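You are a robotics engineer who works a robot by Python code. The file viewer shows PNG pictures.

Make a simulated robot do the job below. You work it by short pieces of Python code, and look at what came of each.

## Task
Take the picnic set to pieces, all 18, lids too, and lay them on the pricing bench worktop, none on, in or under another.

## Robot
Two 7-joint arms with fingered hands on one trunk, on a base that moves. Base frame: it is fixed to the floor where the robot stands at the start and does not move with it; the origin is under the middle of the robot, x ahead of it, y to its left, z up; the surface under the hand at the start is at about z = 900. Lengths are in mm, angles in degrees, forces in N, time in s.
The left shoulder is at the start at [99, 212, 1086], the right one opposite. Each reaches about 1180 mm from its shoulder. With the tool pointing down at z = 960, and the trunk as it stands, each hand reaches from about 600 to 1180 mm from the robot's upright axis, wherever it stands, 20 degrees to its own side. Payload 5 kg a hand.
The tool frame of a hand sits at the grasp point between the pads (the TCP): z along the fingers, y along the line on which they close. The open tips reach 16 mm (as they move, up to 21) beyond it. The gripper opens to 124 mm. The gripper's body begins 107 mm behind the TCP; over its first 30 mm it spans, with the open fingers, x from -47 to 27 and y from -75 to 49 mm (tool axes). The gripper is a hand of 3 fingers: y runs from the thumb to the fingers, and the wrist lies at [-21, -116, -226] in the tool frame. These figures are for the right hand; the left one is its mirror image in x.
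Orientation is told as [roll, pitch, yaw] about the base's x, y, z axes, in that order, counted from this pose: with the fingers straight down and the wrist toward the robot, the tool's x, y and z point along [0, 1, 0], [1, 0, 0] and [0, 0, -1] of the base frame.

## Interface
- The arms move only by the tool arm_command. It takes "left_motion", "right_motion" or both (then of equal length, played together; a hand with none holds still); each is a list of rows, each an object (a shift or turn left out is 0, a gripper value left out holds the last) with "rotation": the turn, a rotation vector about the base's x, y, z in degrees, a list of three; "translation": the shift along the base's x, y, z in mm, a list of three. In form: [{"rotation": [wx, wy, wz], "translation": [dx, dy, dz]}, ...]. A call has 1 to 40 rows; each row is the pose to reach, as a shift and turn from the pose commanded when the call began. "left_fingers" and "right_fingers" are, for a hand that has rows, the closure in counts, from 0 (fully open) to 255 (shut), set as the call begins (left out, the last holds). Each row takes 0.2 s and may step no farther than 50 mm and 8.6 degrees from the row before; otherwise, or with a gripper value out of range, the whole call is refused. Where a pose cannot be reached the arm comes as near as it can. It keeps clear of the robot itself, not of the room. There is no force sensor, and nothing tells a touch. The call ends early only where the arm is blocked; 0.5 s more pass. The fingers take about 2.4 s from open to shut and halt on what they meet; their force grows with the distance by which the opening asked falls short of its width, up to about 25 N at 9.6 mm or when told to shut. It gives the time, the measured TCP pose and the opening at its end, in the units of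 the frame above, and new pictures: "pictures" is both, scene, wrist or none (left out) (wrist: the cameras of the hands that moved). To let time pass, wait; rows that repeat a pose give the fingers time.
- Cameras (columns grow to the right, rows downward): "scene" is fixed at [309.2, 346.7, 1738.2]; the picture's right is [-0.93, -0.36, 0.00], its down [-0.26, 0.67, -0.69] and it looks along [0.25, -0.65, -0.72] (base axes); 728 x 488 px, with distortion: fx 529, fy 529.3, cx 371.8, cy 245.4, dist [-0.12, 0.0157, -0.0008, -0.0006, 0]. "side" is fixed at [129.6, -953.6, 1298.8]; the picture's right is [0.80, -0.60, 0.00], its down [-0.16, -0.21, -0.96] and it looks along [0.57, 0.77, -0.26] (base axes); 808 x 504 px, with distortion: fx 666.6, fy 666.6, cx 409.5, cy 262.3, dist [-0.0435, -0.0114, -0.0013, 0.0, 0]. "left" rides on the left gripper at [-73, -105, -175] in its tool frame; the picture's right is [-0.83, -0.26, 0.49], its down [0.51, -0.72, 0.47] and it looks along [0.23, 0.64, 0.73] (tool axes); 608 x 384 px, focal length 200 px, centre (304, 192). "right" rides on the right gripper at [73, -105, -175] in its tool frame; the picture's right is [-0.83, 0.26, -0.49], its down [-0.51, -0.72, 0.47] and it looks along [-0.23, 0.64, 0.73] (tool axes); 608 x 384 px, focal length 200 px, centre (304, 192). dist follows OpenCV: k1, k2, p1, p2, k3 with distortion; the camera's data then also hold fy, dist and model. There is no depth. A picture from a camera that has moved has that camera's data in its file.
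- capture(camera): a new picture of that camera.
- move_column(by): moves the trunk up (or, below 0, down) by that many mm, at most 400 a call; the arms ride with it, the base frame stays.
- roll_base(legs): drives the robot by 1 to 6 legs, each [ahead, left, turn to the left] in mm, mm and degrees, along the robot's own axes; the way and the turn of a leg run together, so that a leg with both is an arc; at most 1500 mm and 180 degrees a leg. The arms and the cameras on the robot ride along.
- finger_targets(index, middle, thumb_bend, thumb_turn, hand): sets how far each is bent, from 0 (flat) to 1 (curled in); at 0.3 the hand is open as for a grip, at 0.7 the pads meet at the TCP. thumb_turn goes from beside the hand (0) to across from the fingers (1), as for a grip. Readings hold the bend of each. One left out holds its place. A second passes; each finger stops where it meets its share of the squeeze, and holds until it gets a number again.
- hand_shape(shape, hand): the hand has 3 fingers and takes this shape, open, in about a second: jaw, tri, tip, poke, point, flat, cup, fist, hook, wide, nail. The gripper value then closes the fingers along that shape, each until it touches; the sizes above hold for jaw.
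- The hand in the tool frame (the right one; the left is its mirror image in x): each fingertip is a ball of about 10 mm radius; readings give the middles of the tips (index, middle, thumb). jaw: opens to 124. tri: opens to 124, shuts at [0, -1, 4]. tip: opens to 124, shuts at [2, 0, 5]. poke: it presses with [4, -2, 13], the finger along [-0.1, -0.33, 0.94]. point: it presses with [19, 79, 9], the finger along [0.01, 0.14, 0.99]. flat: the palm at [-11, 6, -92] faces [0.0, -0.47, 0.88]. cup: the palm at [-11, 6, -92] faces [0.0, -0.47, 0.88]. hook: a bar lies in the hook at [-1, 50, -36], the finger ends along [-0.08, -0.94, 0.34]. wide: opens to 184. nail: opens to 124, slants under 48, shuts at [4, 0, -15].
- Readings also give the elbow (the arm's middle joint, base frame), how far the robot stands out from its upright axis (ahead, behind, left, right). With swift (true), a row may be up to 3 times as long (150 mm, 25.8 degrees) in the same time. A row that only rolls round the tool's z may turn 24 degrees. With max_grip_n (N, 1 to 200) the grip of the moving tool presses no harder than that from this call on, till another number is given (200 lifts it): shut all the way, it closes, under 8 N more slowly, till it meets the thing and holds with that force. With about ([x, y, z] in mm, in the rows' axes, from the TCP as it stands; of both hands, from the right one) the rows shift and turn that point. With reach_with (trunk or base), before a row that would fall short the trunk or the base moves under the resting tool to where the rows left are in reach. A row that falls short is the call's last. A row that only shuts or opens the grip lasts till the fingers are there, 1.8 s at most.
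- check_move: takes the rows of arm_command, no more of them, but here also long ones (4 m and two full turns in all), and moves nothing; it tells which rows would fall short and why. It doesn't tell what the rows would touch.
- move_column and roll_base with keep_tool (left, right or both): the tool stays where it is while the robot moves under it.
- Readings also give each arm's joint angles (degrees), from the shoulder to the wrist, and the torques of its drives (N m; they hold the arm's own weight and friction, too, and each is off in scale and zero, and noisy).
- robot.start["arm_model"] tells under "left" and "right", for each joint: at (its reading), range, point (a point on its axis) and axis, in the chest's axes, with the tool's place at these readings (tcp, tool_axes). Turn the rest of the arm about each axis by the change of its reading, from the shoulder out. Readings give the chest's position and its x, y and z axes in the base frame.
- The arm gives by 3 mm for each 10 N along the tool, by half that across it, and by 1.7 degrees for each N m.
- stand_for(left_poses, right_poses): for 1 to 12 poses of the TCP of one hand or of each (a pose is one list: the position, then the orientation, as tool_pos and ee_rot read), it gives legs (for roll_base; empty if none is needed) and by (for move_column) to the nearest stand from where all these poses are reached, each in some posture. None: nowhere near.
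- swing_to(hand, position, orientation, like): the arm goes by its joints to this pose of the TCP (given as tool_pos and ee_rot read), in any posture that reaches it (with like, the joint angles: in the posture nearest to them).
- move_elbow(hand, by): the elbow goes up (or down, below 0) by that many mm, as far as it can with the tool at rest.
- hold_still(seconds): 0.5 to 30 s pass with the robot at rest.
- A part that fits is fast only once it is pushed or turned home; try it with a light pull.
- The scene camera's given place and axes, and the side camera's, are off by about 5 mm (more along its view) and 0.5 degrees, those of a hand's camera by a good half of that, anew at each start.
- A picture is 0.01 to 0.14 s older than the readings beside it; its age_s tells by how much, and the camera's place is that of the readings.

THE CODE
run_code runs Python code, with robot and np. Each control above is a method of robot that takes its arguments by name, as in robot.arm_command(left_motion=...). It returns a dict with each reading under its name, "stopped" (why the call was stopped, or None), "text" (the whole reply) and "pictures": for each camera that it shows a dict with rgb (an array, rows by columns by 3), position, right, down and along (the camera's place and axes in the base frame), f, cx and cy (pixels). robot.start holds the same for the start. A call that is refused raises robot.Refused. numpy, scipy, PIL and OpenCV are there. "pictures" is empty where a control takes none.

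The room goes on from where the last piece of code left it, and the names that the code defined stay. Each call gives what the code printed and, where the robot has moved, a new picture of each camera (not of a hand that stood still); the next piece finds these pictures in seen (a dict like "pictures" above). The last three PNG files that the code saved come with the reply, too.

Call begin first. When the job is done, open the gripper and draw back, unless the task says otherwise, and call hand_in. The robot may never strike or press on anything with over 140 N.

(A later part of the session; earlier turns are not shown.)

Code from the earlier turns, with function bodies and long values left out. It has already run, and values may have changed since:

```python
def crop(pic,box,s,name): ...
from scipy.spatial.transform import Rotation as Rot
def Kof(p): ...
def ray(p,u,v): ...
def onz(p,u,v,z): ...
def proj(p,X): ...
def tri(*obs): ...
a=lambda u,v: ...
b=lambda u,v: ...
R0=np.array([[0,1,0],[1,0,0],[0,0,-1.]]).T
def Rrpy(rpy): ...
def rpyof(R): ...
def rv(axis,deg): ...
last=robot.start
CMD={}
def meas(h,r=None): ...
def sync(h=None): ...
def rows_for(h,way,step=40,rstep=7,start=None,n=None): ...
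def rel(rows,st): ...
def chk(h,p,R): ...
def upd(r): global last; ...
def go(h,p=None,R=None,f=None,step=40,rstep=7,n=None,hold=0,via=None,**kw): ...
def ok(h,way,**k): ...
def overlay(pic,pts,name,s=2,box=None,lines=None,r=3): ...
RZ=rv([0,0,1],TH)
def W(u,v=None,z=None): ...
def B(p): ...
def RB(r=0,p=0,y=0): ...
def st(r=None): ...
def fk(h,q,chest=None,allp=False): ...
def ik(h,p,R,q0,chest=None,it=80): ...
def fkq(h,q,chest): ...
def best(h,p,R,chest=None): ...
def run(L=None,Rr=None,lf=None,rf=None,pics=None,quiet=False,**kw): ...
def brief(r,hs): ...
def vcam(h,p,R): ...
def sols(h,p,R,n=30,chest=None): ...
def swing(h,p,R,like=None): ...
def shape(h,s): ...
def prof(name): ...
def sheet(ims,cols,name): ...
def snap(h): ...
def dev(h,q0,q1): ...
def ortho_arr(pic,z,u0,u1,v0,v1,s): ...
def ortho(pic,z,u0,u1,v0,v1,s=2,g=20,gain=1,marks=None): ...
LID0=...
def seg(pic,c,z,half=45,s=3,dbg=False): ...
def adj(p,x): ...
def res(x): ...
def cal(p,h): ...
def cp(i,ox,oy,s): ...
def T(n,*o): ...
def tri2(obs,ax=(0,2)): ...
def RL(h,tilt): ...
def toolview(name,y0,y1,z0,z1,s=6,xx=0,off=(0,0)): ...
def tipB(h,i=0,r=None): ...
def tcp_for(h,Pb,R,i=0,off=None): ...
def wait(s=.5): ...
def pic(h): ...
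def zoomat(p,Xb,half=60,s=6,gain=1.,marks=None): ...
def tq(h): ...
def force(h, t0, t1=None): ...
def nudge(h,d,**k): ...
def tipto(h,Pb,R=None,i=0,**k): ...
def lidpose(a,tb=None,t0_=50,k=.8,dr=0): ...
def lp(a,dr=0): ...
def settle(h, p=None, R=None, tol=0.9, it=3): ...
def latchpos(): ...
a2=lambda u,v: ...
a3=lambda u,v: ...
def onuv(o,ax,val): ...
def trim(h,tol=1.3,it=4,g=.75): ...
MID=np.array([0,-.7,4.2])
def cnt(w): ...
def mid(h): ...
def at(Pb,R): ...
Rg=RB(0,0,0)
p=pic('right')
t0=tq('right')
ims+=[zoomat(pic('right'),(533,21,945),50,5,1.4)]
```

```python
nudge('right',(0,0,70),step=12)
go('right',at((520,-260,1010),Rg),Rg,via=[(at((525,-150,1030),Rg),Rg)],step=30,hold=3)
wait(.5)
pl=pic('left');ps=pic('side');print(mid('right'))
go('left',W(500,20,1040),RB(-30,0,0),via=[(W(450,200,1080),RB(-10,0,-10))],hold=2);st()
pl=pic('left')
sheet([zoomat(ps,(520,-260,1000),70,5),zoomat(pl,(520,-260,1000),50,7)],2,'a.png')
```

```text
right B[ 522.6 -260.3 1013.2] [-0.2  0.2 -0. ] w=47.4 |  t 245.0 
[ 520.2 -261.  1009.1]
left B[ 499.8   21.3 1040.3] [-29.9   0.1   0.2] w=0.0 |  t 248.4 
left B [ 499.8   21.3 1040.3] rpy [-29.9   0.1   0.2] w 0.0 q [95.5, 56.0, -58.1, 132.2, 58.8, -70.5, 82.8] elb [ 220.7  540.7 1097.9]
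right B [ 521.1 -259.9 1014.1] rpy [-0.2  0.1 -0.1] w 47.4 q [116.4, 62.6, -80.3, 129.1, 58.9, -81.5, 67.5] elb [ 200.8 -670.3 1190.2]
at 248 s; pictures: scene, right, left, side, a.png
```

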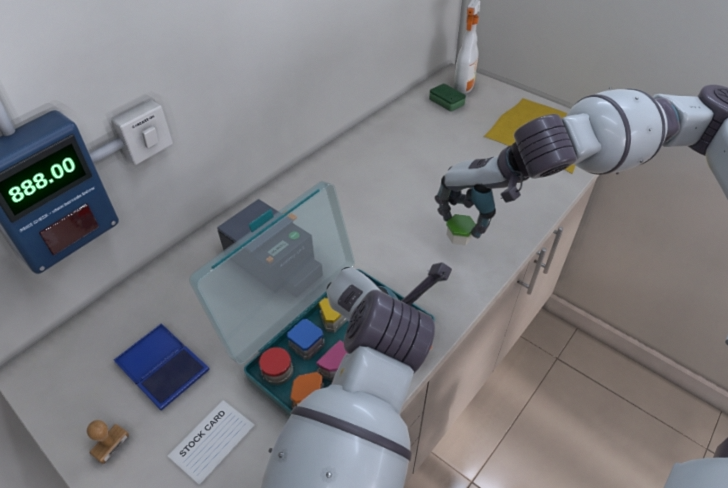

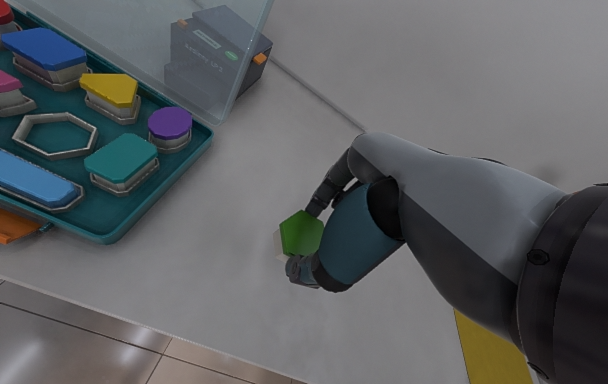

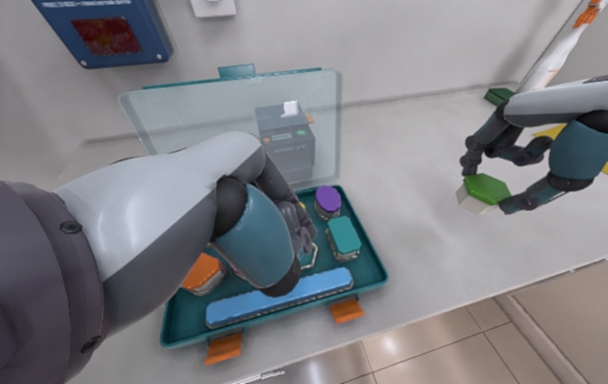

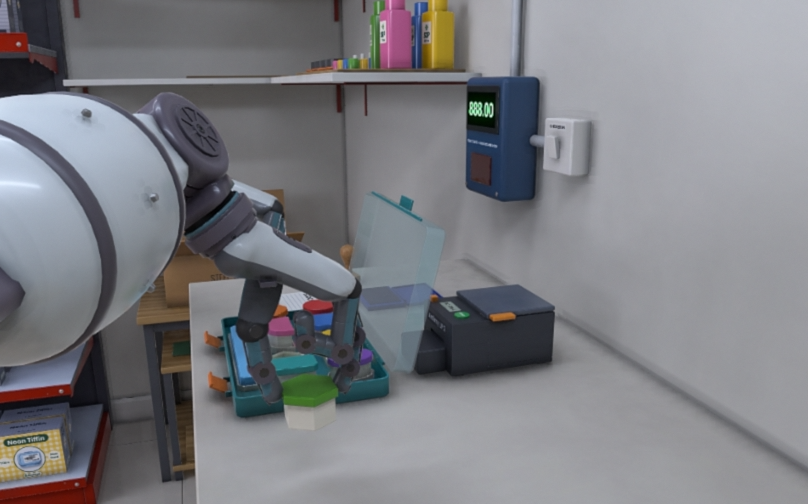

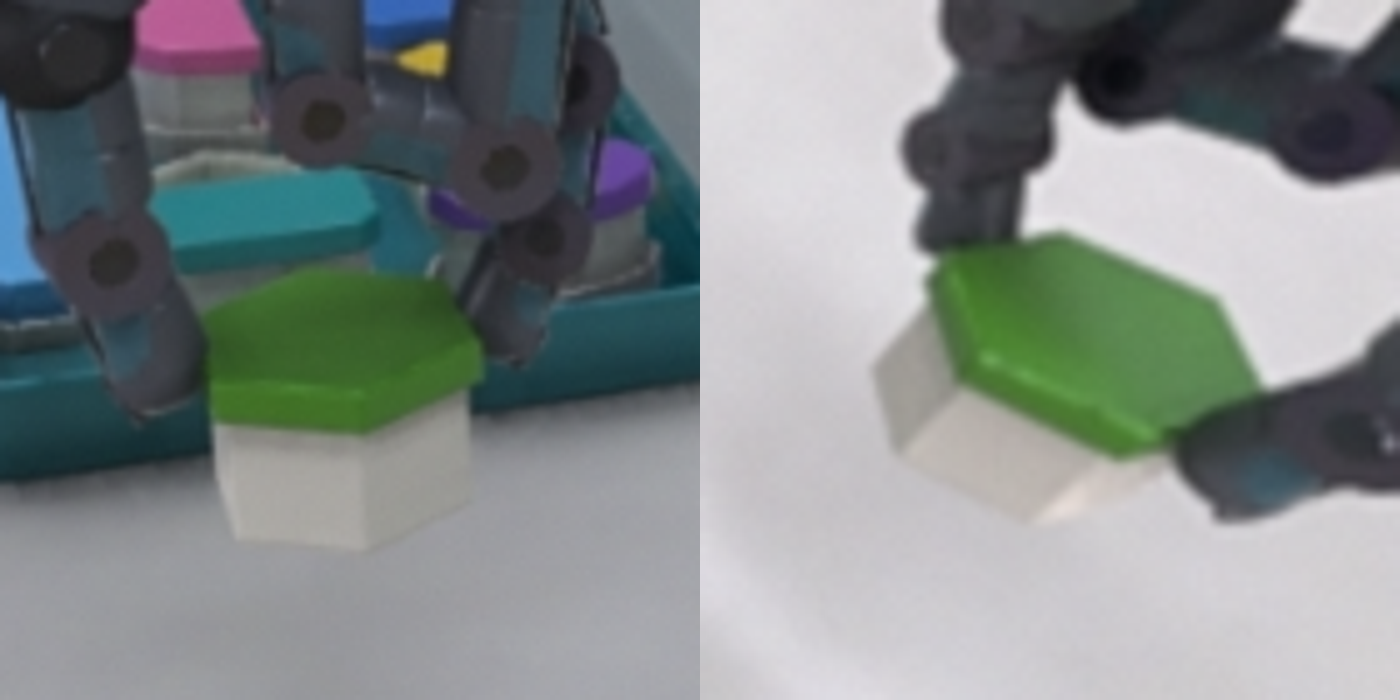

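```python
def zpix(p,Xb,half,s): 
    uv=proj(p,W(Xb))[0];x0,y0=int(uv[0]-half),int(uv[1]-half)
    return lambda u,v:(p,x0+u/s-.5,y0+v/s-.5)
zs=zpix(ps,(520,-260,1000),70,5)
for y in (385,432,548): print(onuv(zs(365,y),1,-290))
shape('left','tip')
def RLH(e=25,yaw=0): return RZ@rv([0,0,1],yaw)@rv([1,0,0],-(90-e))@R0
print(B(RLH().T))
ST=np.array([500,-340.])
for yaw in (0,15):
    for m,q in sols('left',at((500,-337,911),RLH(25,yaw)),RLH(25,yaw),12)[:3]: print(yaw,round(m),q,B(fk('left',q,allp=True)[2][[3,5]]).ravel())
print(ok('left',[(at((500,-150,1000),RLH()),RLH()),(at((500,-260,930),RLH()),RLH())]))
```

```text
[ 517.  -290.  1007.9]
[ 516.6 -290.   998.1]
[ 515.6 -290.   973.4]
[[-0.   0.4 -0.9]
 [ 1.  -0.   0. ]
 [ 0.  -0.9 -0.4]]
0 30 [ 69.5  18.2 -63.2 114.1  14.  -47.8 106.5] [ 253.3  280.1  851.1  384.9 -119.8  988.8]
0 30 [ 63.5  14.9 -56.7 114.1  16.  -49.7  97.4] [ 221.5  254.9  818.2  384.9 -119.8  988.8]
0 30 [ 53.2   6.6 -45.1 114.1  18.5 -53.9  80.2] [ 157.1  190.5  769.6  384.9 -119.8  988.8]
15 27 [ 56.6   8.5 -55.8 117.   -5.5 -61.1 107.4] [ 177.8  202.6  781.5  332.6 -157.   988.8]
15 27 [ 52.6   5.6 -51.8 117.   -5.4 -60.6 101.2] [ 150.1  179.4  765.6  332.6 -157.   988.8]
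15 26 [ 49.3   2.8 -48.6 117.   -5.3 -60.2  95.9] [ 126.2  157.4  754.7  332.6 -157.   988.8]
(True, 'every row is in reach')
at 250 s; pictures: scene, left, side
```

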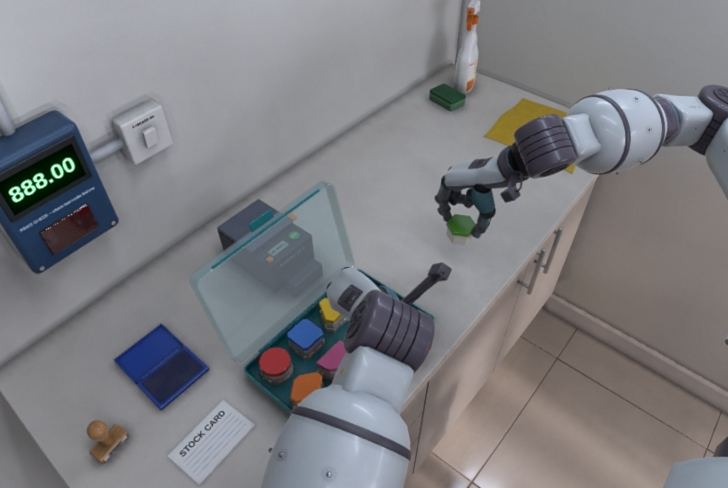

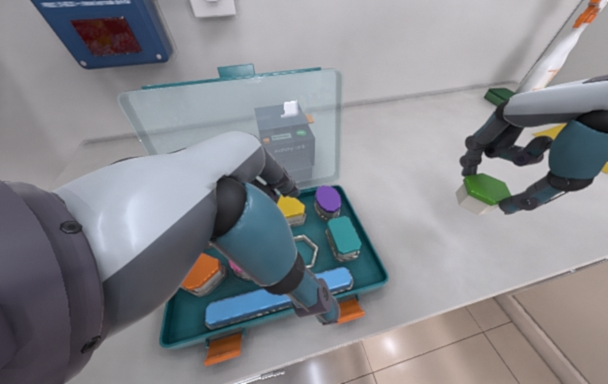

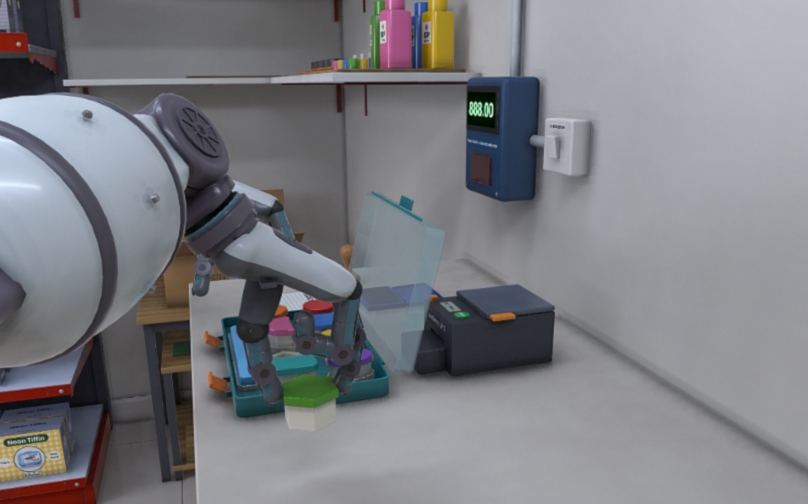

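```python
go('left',W(450,200,1080),RB(0,0,0))
ST=np.array([485,-230.])
go('right',at((*ST,940),Rg),Rg,via=[(at((*ST,990),Rg),Rg)],step=20,hold=2);print(trim('right'));t0=tq('right')
for i in range(6):
    nudge('right',(0,0,-4 if i==0 else -2),hold=1);F=force('right',t0);print(mid('right'),F)
    if F[2]>2.5:break
ps=pic('side')
go('right',f=cnt(64),hold=1);nudge('right',(0,0,90),step=20)
def RRH(e=25,yaw=0): return RZ@rv([0,0,1],yaw)@rv([1,0,0],(90-e))@R0
ch=(np.array(last['chest position']),np.array(last['chest axes']).T);print(B(ch[0]))
for du,dv in ((0,0),(0,-120),(-40,-120)):
    c=(ch[0]+W(du,dv,0),ch[1]);print(du,dv)
    print([ (pp,round(best('right',at((*pp,911),RRH()),RRH(),c)[0])) for pp in ((485,-230),(780,-450),(780,-630),(560,-450),(560,-630))])
    print([ (pp,round(best('left',at((*pp,930),Rg),Rg,c)[0])) for pp in ((485,-230),(780,-185),(780,-355),(609,170),(533,170),(533,21))],round(best('left',at((609,-53,950),RB(0,0,-90)),RB(0,0,-90),c)[0]))
```

```text
left B[ 451.2  202.5 1081.3] [ 0.  -0.4 -0.1] w=112.2 |  t 253.6 
right B[ 485.7 -229.5  946.6] [-0.1  0.2 -0.1] w=47.4 |  t 255.4 
[ 0.   0.8 -0.3]
[ 485.  -230.8  934.2] [ 0.1 -0.7  1. ]
[ 483.4 -230.7  933.8] [2.3 0.2 1.9]
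[ 483.4 -230.7  933.5] [ 0.5 -0.8  4.4]
right B[ 485.3 -231.2  935.9] [ 0.  -0.1 -0.3] w=66.2 |  t 262.9 
[ -71.7  -51.2 1214.4]
0 0
[((485, -230), 22), ((780, -450), 51), ((780, -630), -1), ((560, -450), 49), ((560, -630), 40)]
[((485, -230), 25), ((780, -185), 32), ((780, -355), 10), ((609, 170), 28), ((533, 170), 17), ((533, 21), 19)] 40
0 -120
[((485, -230), 18), ((780, -450), 58), ((780, -630), 41), ((560, -450), 38), ((560, -630), 48)]
[((485, -230), 20), ((780, -185), 38), ((780, -355), 26), ((609, 170), 31), ((533, 170), 20), ((533, 21), 17)] 38
-40 -120
[((485, -230), 23), ((780, -450), 56), ((780, -630), 22), ((560, -450), 44), ((560, -630), 49)]
[((485, -230), 25), ((780, -185), 41), ((780, -355), 22), ((609, 170), 38), ((533, 170), 26), ((533, 21), 23)] 36
at 265 s; pictures: scene, right, left, side
```

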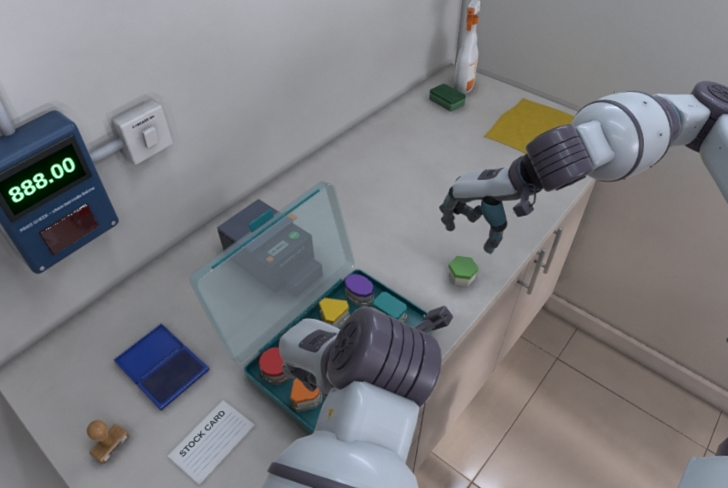

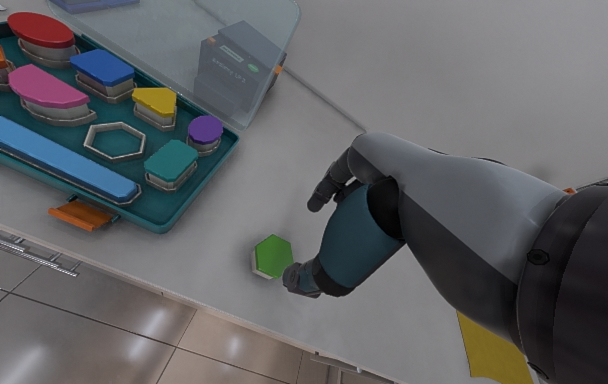

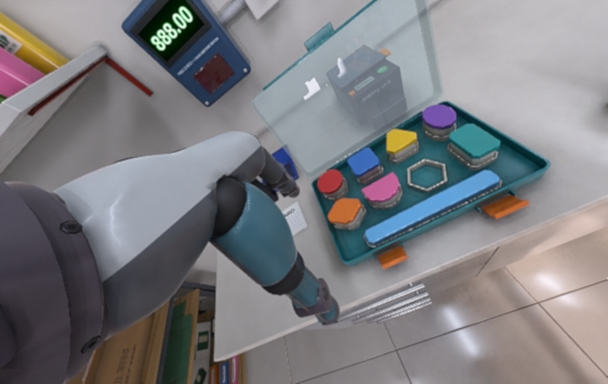

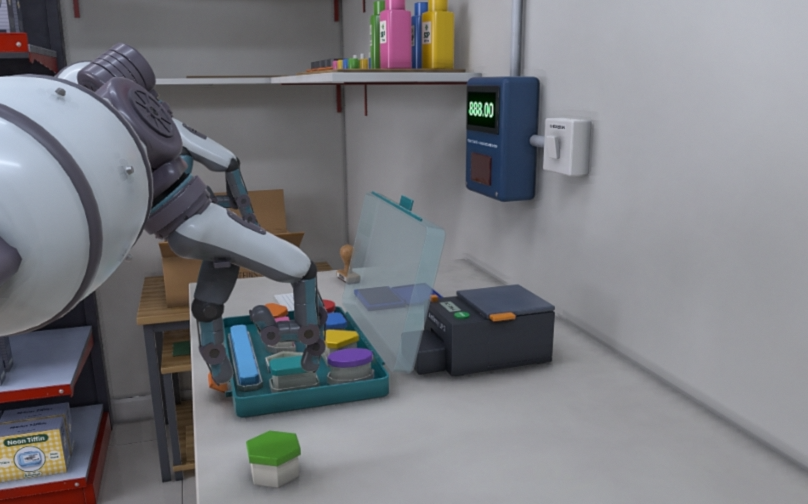

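```python
r=upd(robot.roll_base(legs=[[-20,-120,0]]));wait(1);sync();print(r['robot x, y, heading'],r['stopped'])
RS=RRH(25)
print(ok('right',[(at((485,-330,1000),RS),RS),(at((485,-310,930),RS),RS),(at((485,-233,911),RS),RS)]))
go('right',at((485,-330,1000),RS),RS,f=cnt(66));st()
go('right',at((485,-320,940),RS),RS,step=20,hold=2);st()
go('left',at((485,-200,1030),Rg),Rg,f=cnt(64),via=[(W(450,-50,1080),Rg)],hold=2);wait(1);st()
pr,pl=pic('right'),pic('left')
a_,b_=seg(pr,ST,931)[0],seg(pl,ST,931)[0];print(a_,b_,B(tri((pr,*proj(pr,W(a_))[0]),(pl,*proj(pl,W(b_))[0]))[0]))
```

```text
[-201.6, -120.4, -18.0] None
(True, 'every row is in reach')
right B[ 485.9 -331.9 1001.7] [64.8  0.1 -0.2] w=67.9 |  t 274.4 
left B [ 433.5   76.5 1081.6] rpy [ 0.1 -0.2 -0.2] w 112.2 q [106.2, 69.2, -57.8, 136.5, 66.8, -90.4, 61.9] elb [ 121.6  471.9 1174.4]
right B [ 485.9 -331.9 1001.7] rpy [64.8  0.1 -0.2] w 67.9 q [93.7, 77.9, -78.2, 125.5, 86.3, -11.9, 64.8] elb [  48.3 -846.7 1152.6]
right B[ 485.9 -323.3  940.3] [64.8  0.1 -0.2] w=67.9 |  t 275.9 
left B [ 433.7   76.5 1081.6] rpy [ 0.1 -0.2 -0.2] w 112.2 q [106.2, 69.2, -57.8, 136.5, 66.8, -90.4, 61.9] elb [ 121.6  471.9 1174.4]
right B [ 485.9 -323.3  940.3] rpy [64.8  0.1 -0.2] w 67.9 q [87.5, 75.1, -78.8, 123.1, 76.6, -7.5, 69.2] elb [  62.1 -838.  1123.7]
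left B[ 486.5 -198.2 1030.9] [ 0.1 -0.2 -0.2] w=65.2 |  t 278.8 
left B [ 486.4 -197.7 1030.9] rpy [ 0.1 -0.2 -0.2] w 65.2 q [112.5, 31.0, -74.6, 124.2, 52.9, -101.8, 83.6] elb [ 353.   254.7 1154.1]
right B [ 484.8 -323.6  940.9] rpy [64.8  0.1 -0.2] w 67.9 q [87.5, 75.2, -78.8, 123.2, 76.6, -7.6, 69.3] elb [  64.1 -838.  1123.3]
[ 484.2 -229.6  931. ] [ 484.4 -231.   931. ] [ 483.8 -231.2  932.1]
at 280 s; pictures: scene, right, left, side
```

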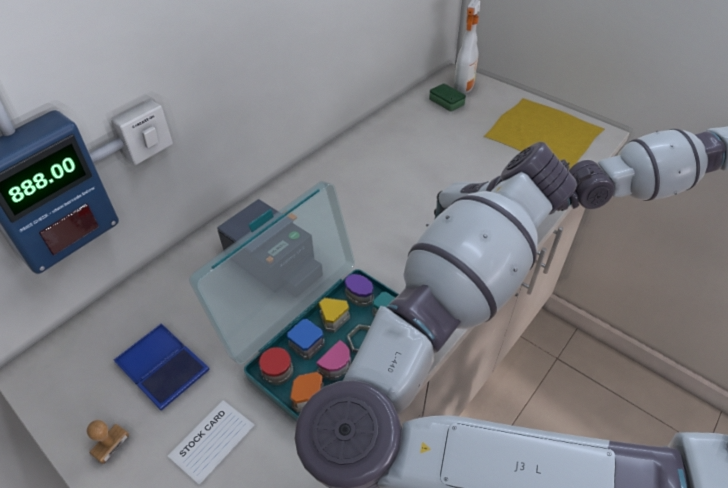

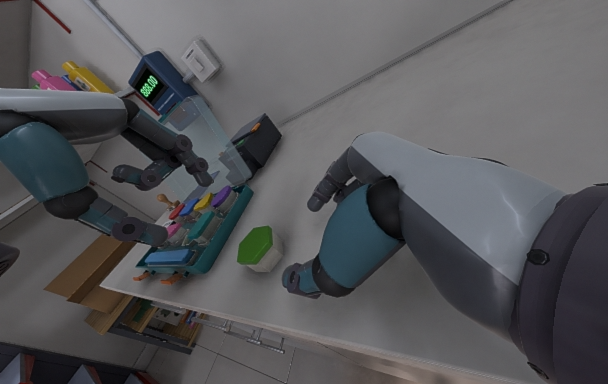

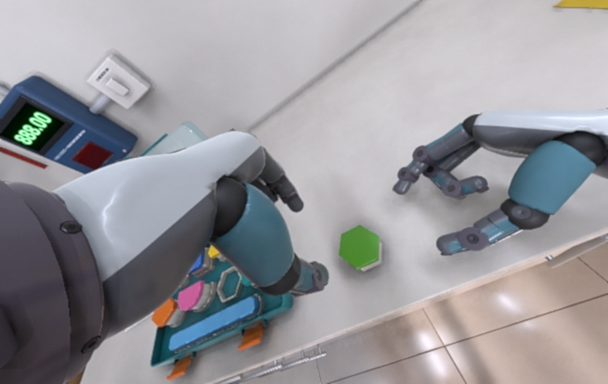

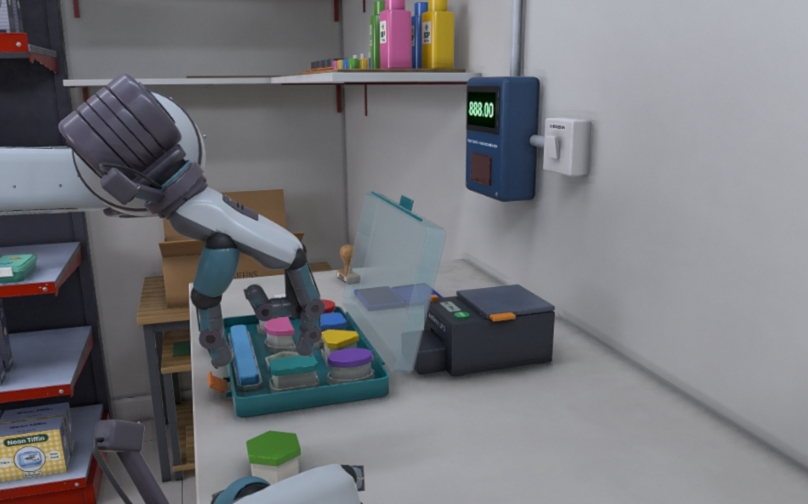

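```python
go('right',at((485,-300,920),RS),RS,step=12,hold=2);print(trim('right'));t0=tq('right')
for i in range(8):
    nudge('right',(0,0,-2),hold=1);F=force('right',t0);print(mid('right'),B(meas('right')[0]-CMD['right'][0]),F,last['right_fingertips'])
    if F[2]>3:break
pl=pic('left');zoomat(pl,(485,-310,915),70,7).save('a.png')
nudge('right',(0,0,6),hold=1);print(mid('right'))
```

```text
right B[ 486.  -303.8  923.7] [64.7  0.1 -0.2] w=67.9 |  t 280.9 
[ 0.4 -0.1 -0.6]
[ 484.5 -299.5  916.6] [ 0.3 -0.3 -1.3] [-0.2  0.1 -0.3] [[0.4, 43.0, 5.1], [-13.4, -4.0, -57.0], [0.0, -45.9, 4.9]]
[ 482.5 -300.4  915.3] [-1.8 -1.2 -0.6] [-0.4 -0.8 -0. ] [[0.4, 43.0, 5.1], [-13.4, -4.0, -57.0], [0.0, -45.9, 4.9]]
[ 483.5 -298.   913.5] [-0.7  1.2 -0.4] [ 0.7 -0.1 -0.9] [[0.4, 43.0, 5.1], [-13.4, -4.0, -57.0], [0.0, -45.9, 4.9]]
[ 483.2 -299.8  911.4] [-1.  -0.6 -0.5] [ 1.3  1.3 -0.9] [[0.4, 43.0, 5.1], [-13.4, -4.0, -57.0], [0.0, -45.9, 4.9]]
[ 484.2 -299.5  911.4] [-0.5 -0.1  0.7] [0.8 0.7 1.6] [[0.4, 43.0, 5.1], [-13.4, -4.0, -57.0], [1.3, -45.0, 3.9]]
[ 484.3 -299.7  911. ] [-0.8 -0.1  2.6] [ 0.3 -0.2  5.8] [[-0.3, 44.0, 5.0], [-13.4, -4.0, -57.0], [1.3, -45.0, 3.9]]
[ 483.7 -299.2  913.3]
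at 287 s; pictures: scene, right, side, a.png
```

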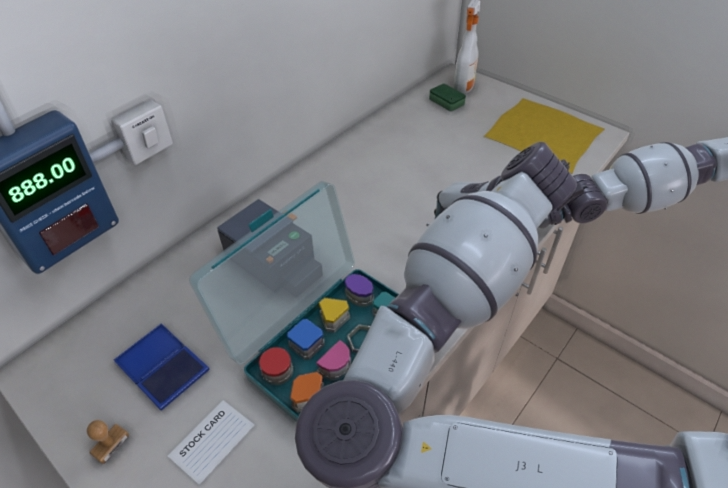

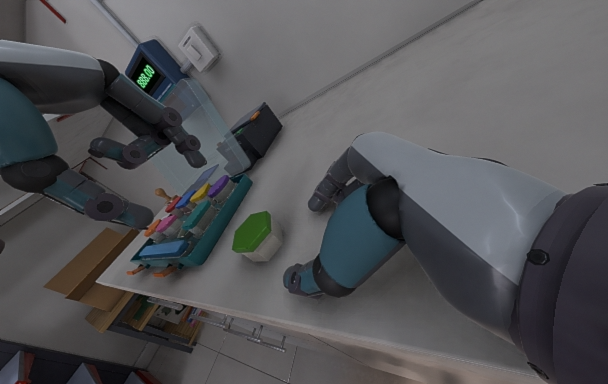

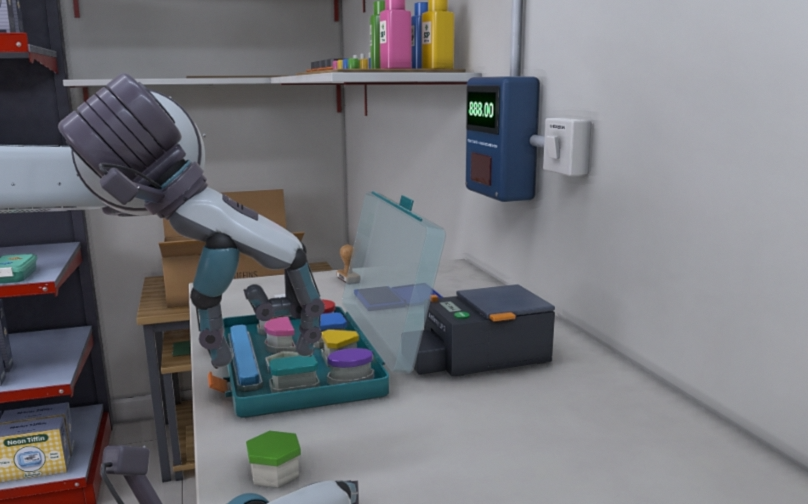

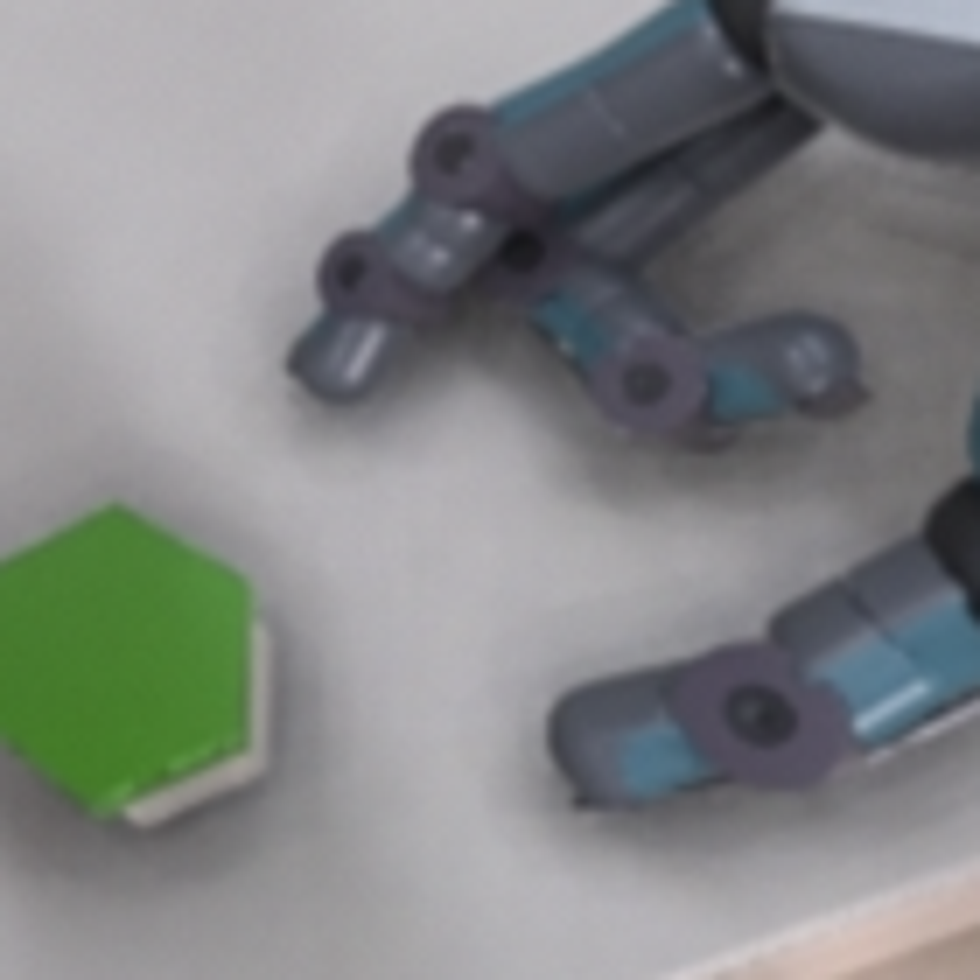

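```python
C=np.array([484.2,-230.8])
go('right',at((C[0],C[1]-3,913.5),RS),RS,f=cnt(60),step=12,hold=2);print(trim('right'),mid('right'))
go('right',f=255,max_grip_n=20,hold=3);print(mid('right'),last['right_fingertips'])
print(ok('left',[(at((C[0],C[1]+3,960),Rg),Rg),(at((C[0],C[1]+3,935.5),Rg),Rg)]))
go('left',at((C[0],C[1]+3,965),Rg),Rg,f=cnt(60),step=20,hold=2);print(trim('left'),mid('left'))
sheet([zoomat(pic('right'),(*C,925),55,6,1.5),zoomat(pic('left'),(*C,925),55,6)],2,'a.png')
```

```text
right B[ 485.3 -237.3  915.4] [65.2  0.1  0.2] w=62.5 |  t 288.9 
[0.4 0.3 0.1] [ 484.5 -233.2  914.1]
right B[ 485.1 -237.4  915.2] [65.2  0.1  0.2] w=41.3 |  t 291.1 
[ 483.4 -233.8  914.1] [[1.1, 28.9, 4.6], [-12.9, -4.3, -68.9], [0.0, -32.3, 2.9]]
(True, 'every row is in reach')
left B[ 484.7 -227.8  969. ] [ 0.1 -0.2 -0.2] w=62.4 |  t 292.5 
[-0.2 -0.  -0.2] [ 484.  -227.5  964.8]
at 293 s; pictures: scene, right, left, side, a.png
```

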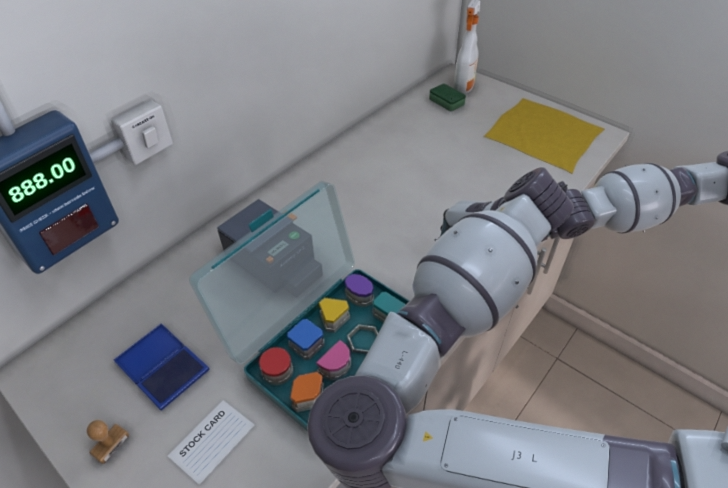

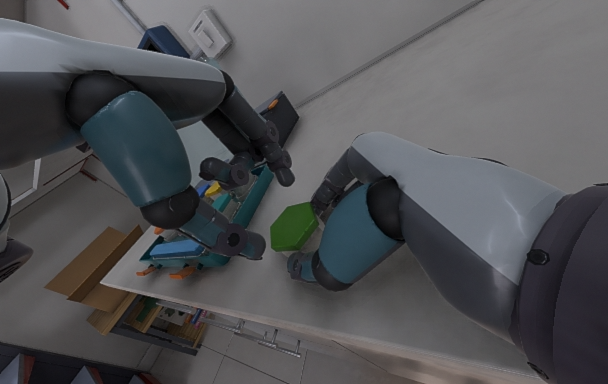

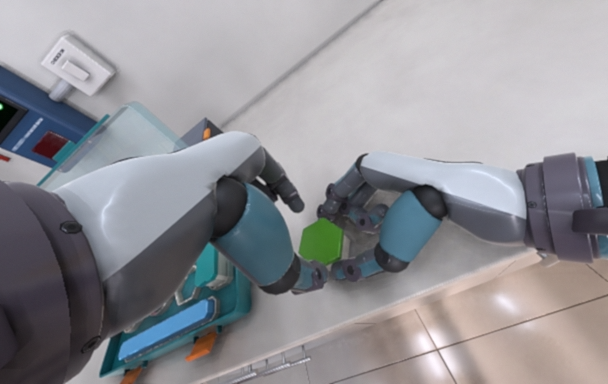

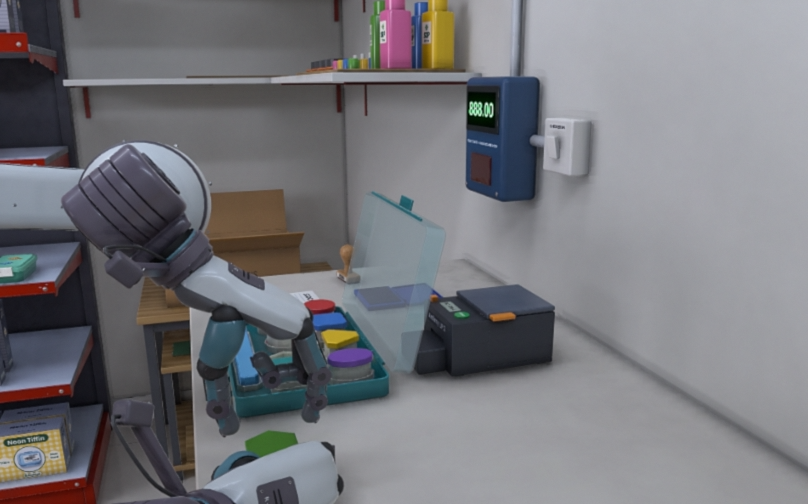

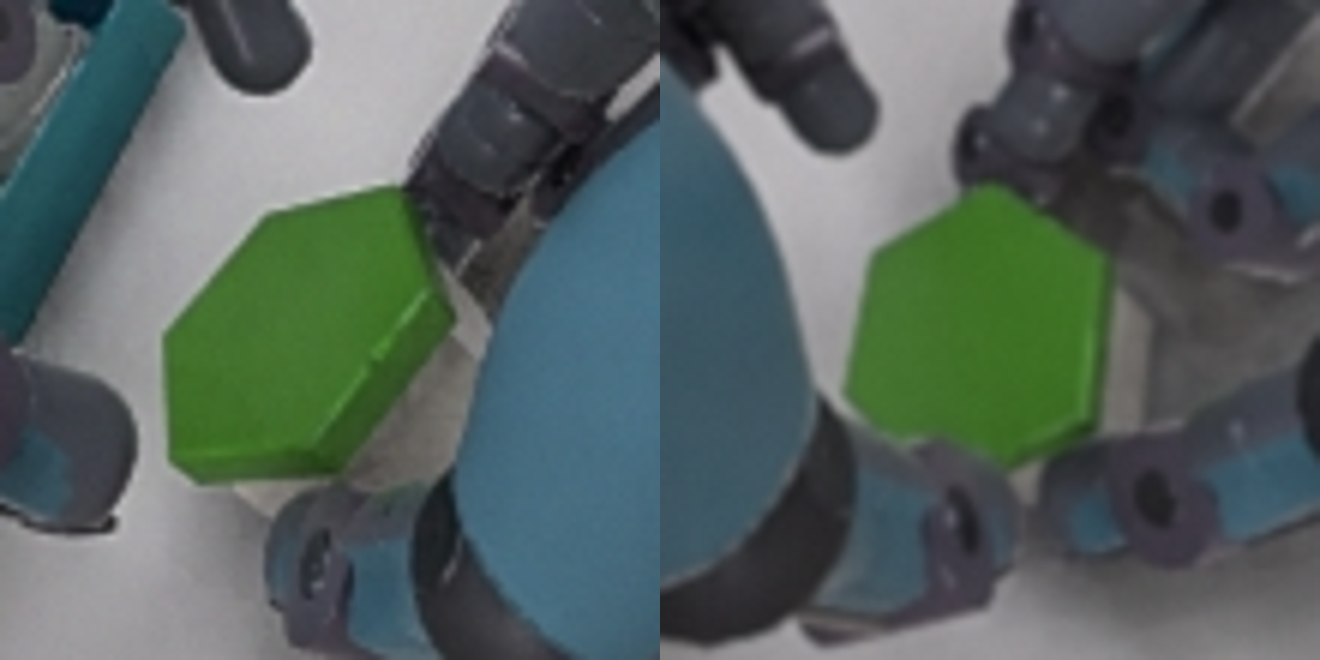

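```python
def where(c,z):
    pr,pl=pic('right'),pic('left')
    a_,b_=seg(pr,c,z)[0],seg(pl,c,z)[0]
    return a_,b_,B(tri((pr,*proj(pr,W(a_))[0]),(pl,*proj(pl,W(b_))[0]))[0])
print(where(C,932))
t0=tq('left')
go('left',at((C[0],C[1]+3,936),Rg),Rg,step=6,hold=2);print(mid('left'),force('left',t0),mid('right'))
ims=[zoomat(pic('right'),(*C,925),55,6,1.5)]
go('left',f=255,max_grip_n=20,hold=3);print(mid('left'),force('left',t0),last['left_fingertips'],mid('right'))
ims+=[zoomat(pic('right'),(*C,925),55,6,1.5)];sheet(ims,2,'a.png')
```

```text
(array([ 482.3, -227.7,  932. ]), array([ 485.3, -230.4,  932. ]), array([ 482. , -230.8,  934.8]))
left B[ 485.1 -228.5  938.4] [ 0.1 -0.2 -0.2] w=62.4 |  t 294.0 
[ 484.4 -228.2  934.2] [ 1.1  0.1 -0.2] [ 483.4 -233.8  914.2]
left B[ 485.2 -228.4  938.5] [ 0.1 -0.3 -0.2] w=45.6 |  t 296.1 
[ 483.9 -229.3  934. ] [0.9 0.3 0.5] [[-1.4, 32.0, 5.7], [13.1, -4.9, -70.1], [-0.3, -34.6, 3.3]] [ 483.3 -233.8  914.2]
at 296 s; pictures: scene, left, side, a.png
```

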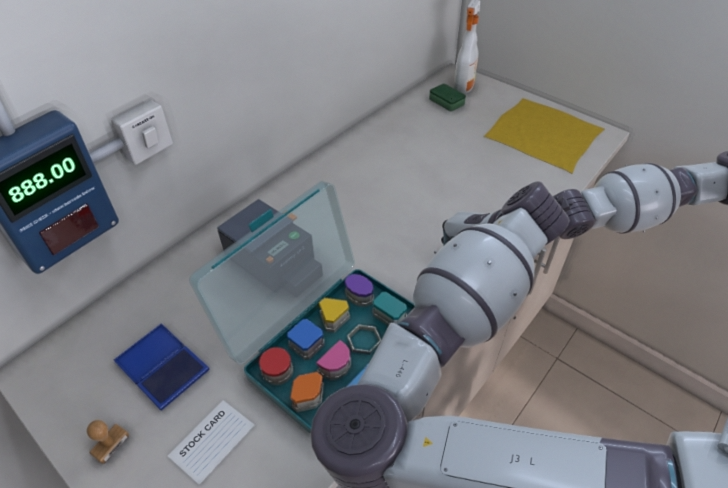

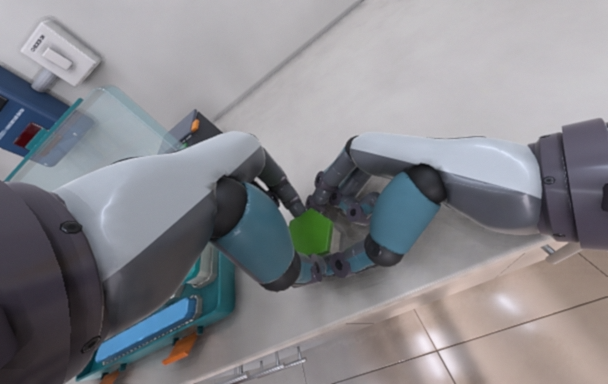

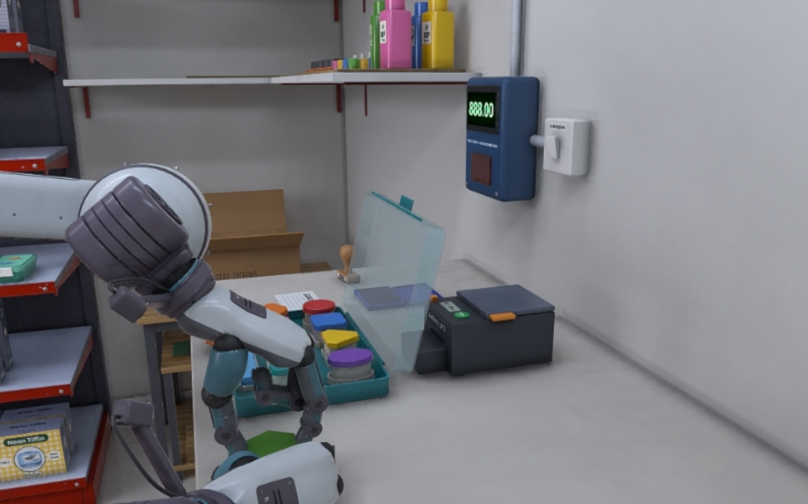

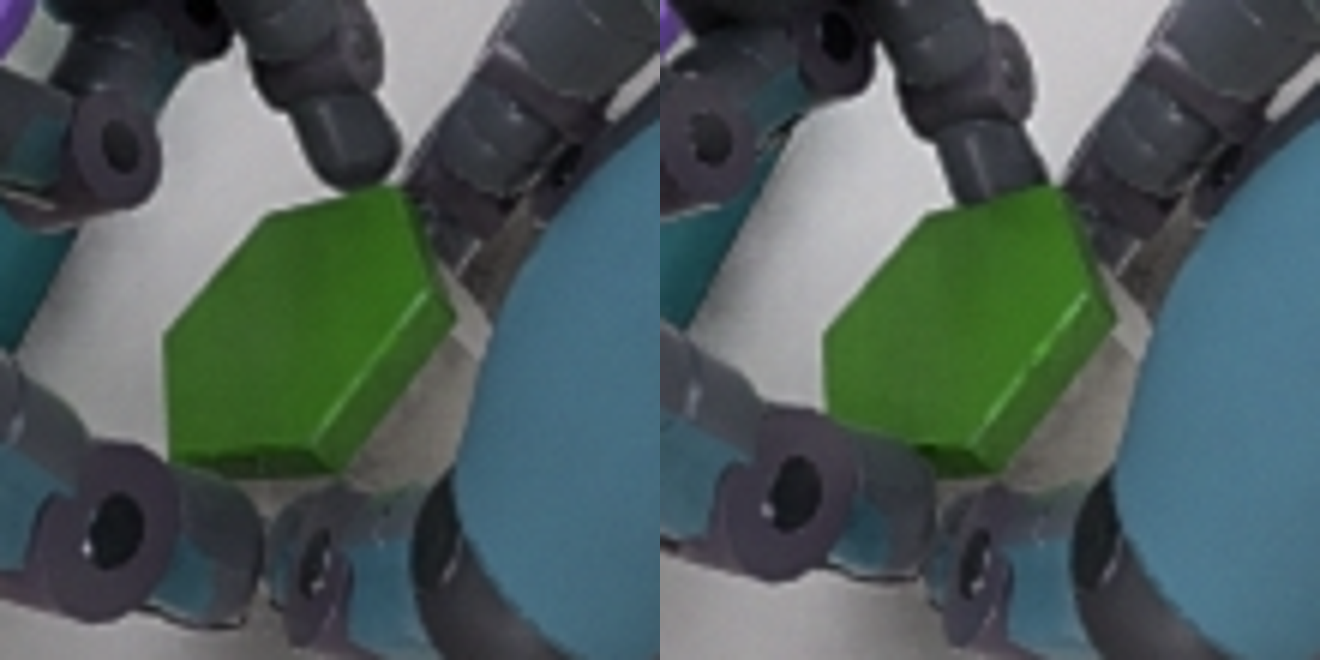

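```python
t0=tq('left');ims=[]
for i in range(8):
    nudge('left',(0,0,2),n=1);F=force('left',t0);print(i,mid('left'),mid('right'),F,last['left_width'],last['right_width'])
    ims.append(zoomat(pic('right'),(*C,930),45,4,1.5))
    if F[2]<-22 or last['left_width']<38: break
sheet(ims,4,'a.png')
```

```text
0 [ 483.9 -227.6  936.7] [ 483.3 -232.7  915.1] [ 0.7 -1.  -2.3] 45.6 41.2
1 [ 483.5 -227.8  937.5] [ 482.3 -233.6  915.5] [ 1.7 -1.7 -6.4] 45.4 41.2
2 [ 484.5 -228.2  941.9] [ 483.5 -233.8  913. ] [-0.  -0.1  0.2] 45.4 41.2
3 [ 482.8 -229.   943.1] [ 483.7 -233.6  913.1] [ 0.2 -0.5 -0.5] 45.4 41.2
4 [ 483.7 -228.7  944.9] [ 483.6 -233.6  913.3] [ 0.7 -0.7 -2.3] 45.4 41.2
5 [ 483.4 -228.5  945.9] [ 483.6 -233.6  913.2] [ 0.2 -0.6 -1.5] 45.4 41.2
6 [ 482.2 -228.7  949. ] [ 483.5 -233.5  912.9] [ 0.3 -0.6 -1.3] 45.4 41.2
7 [ 483.8 -228.6  951.9] [ 483.6 -233.6  913.3] [-0.5 -0.4 -0.2] 45.4 41.2
at 300 s; pictures: scene, left, side, a.png
```

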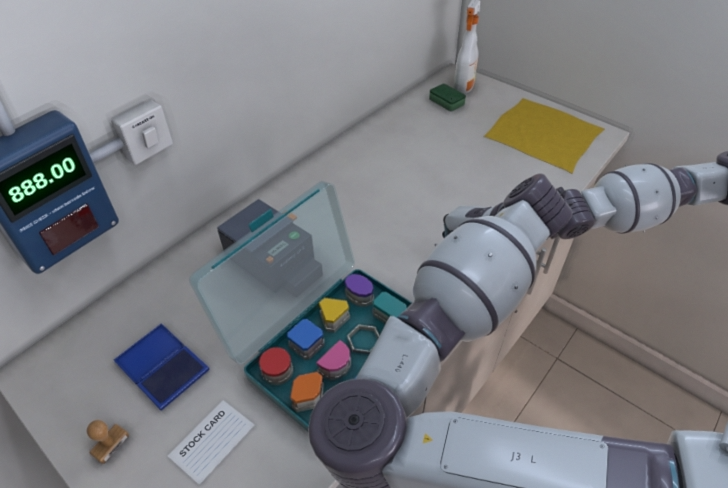

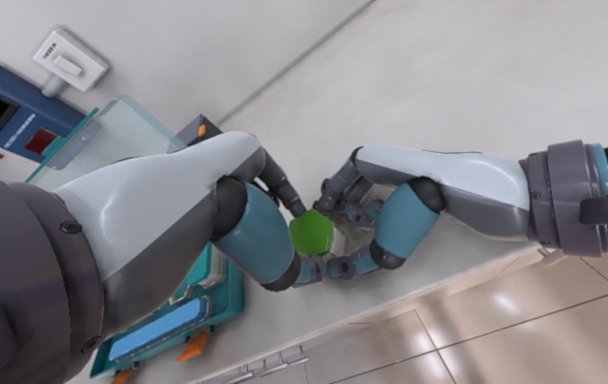

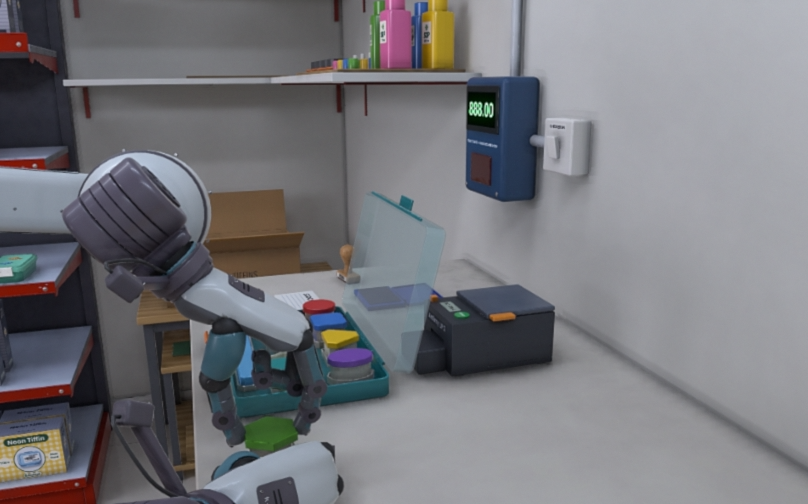

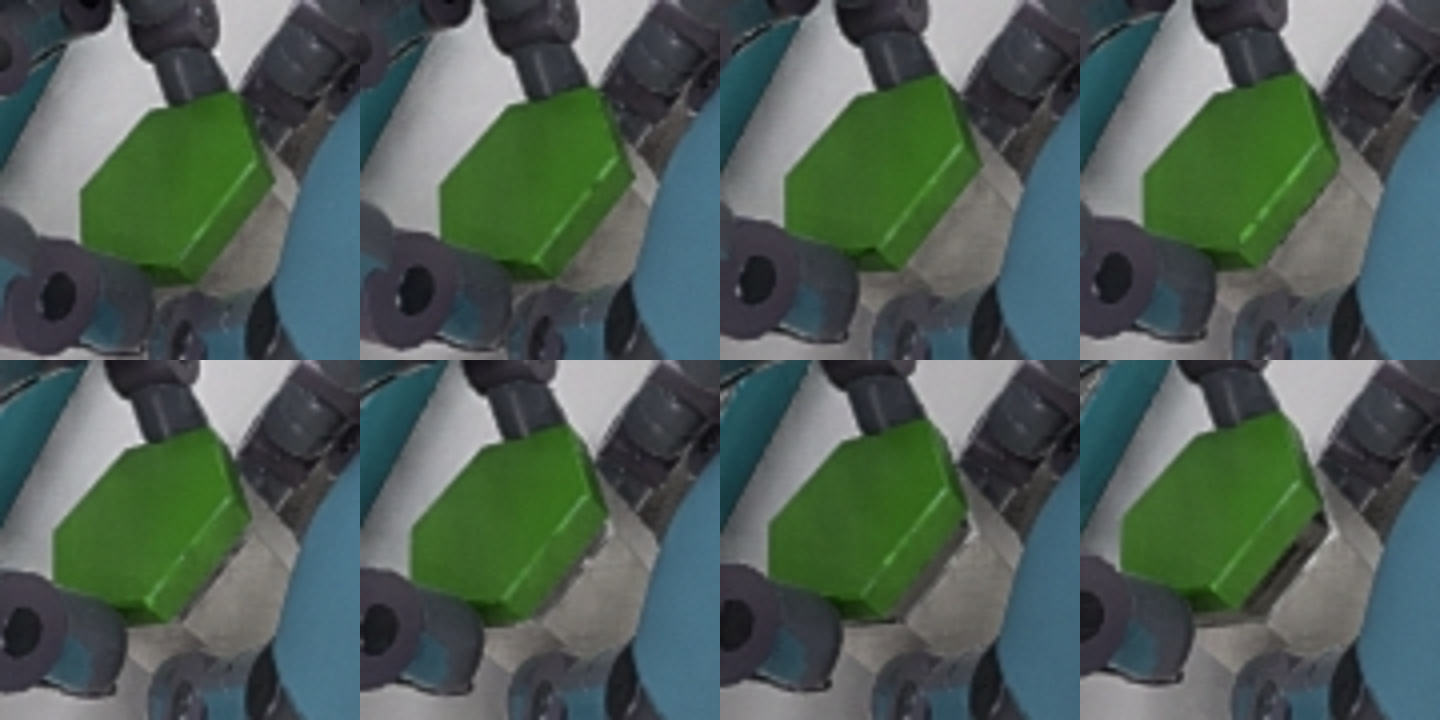

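```python
nudge('left',(0,0,55),step=15);wait(.5)
ims=[zoomat(pic('right'),(*C,960),70,5,1.5),zoomat(pic('side'),(*C,985),50,7)]
LSP=[(760,-365),(760,-280),(675,-365),(675,-280),(675,-195),(590,-365),(590,-280),(590,-195),(760,-195)]
TSP=[(780,-460),(670,-460),(780,-545),(670,-545),(780,-630),(670,-630),(560,-460),(560,-545),(560,-630)]
print(ok('left',[(at((620,-230,1010),Rg),Rg),(at((*LSP[0],990),Rg),Rg),(at((*LSP[0],912),Rg),Rg)]))
print(ok('right',[(at((485,-260,975),RS),RS),(at((520,-460,975),RS),RS),(at((*TSP[0],975),RS),RS),(at((*TSP[0],912),RS),RS)]))
sheet(ims,2,'a.png')
```

```text
(True, 'every row is in reach')
(True, 'every row is in reach')
at 302 s; pictures: scene, left, side, a.png
```

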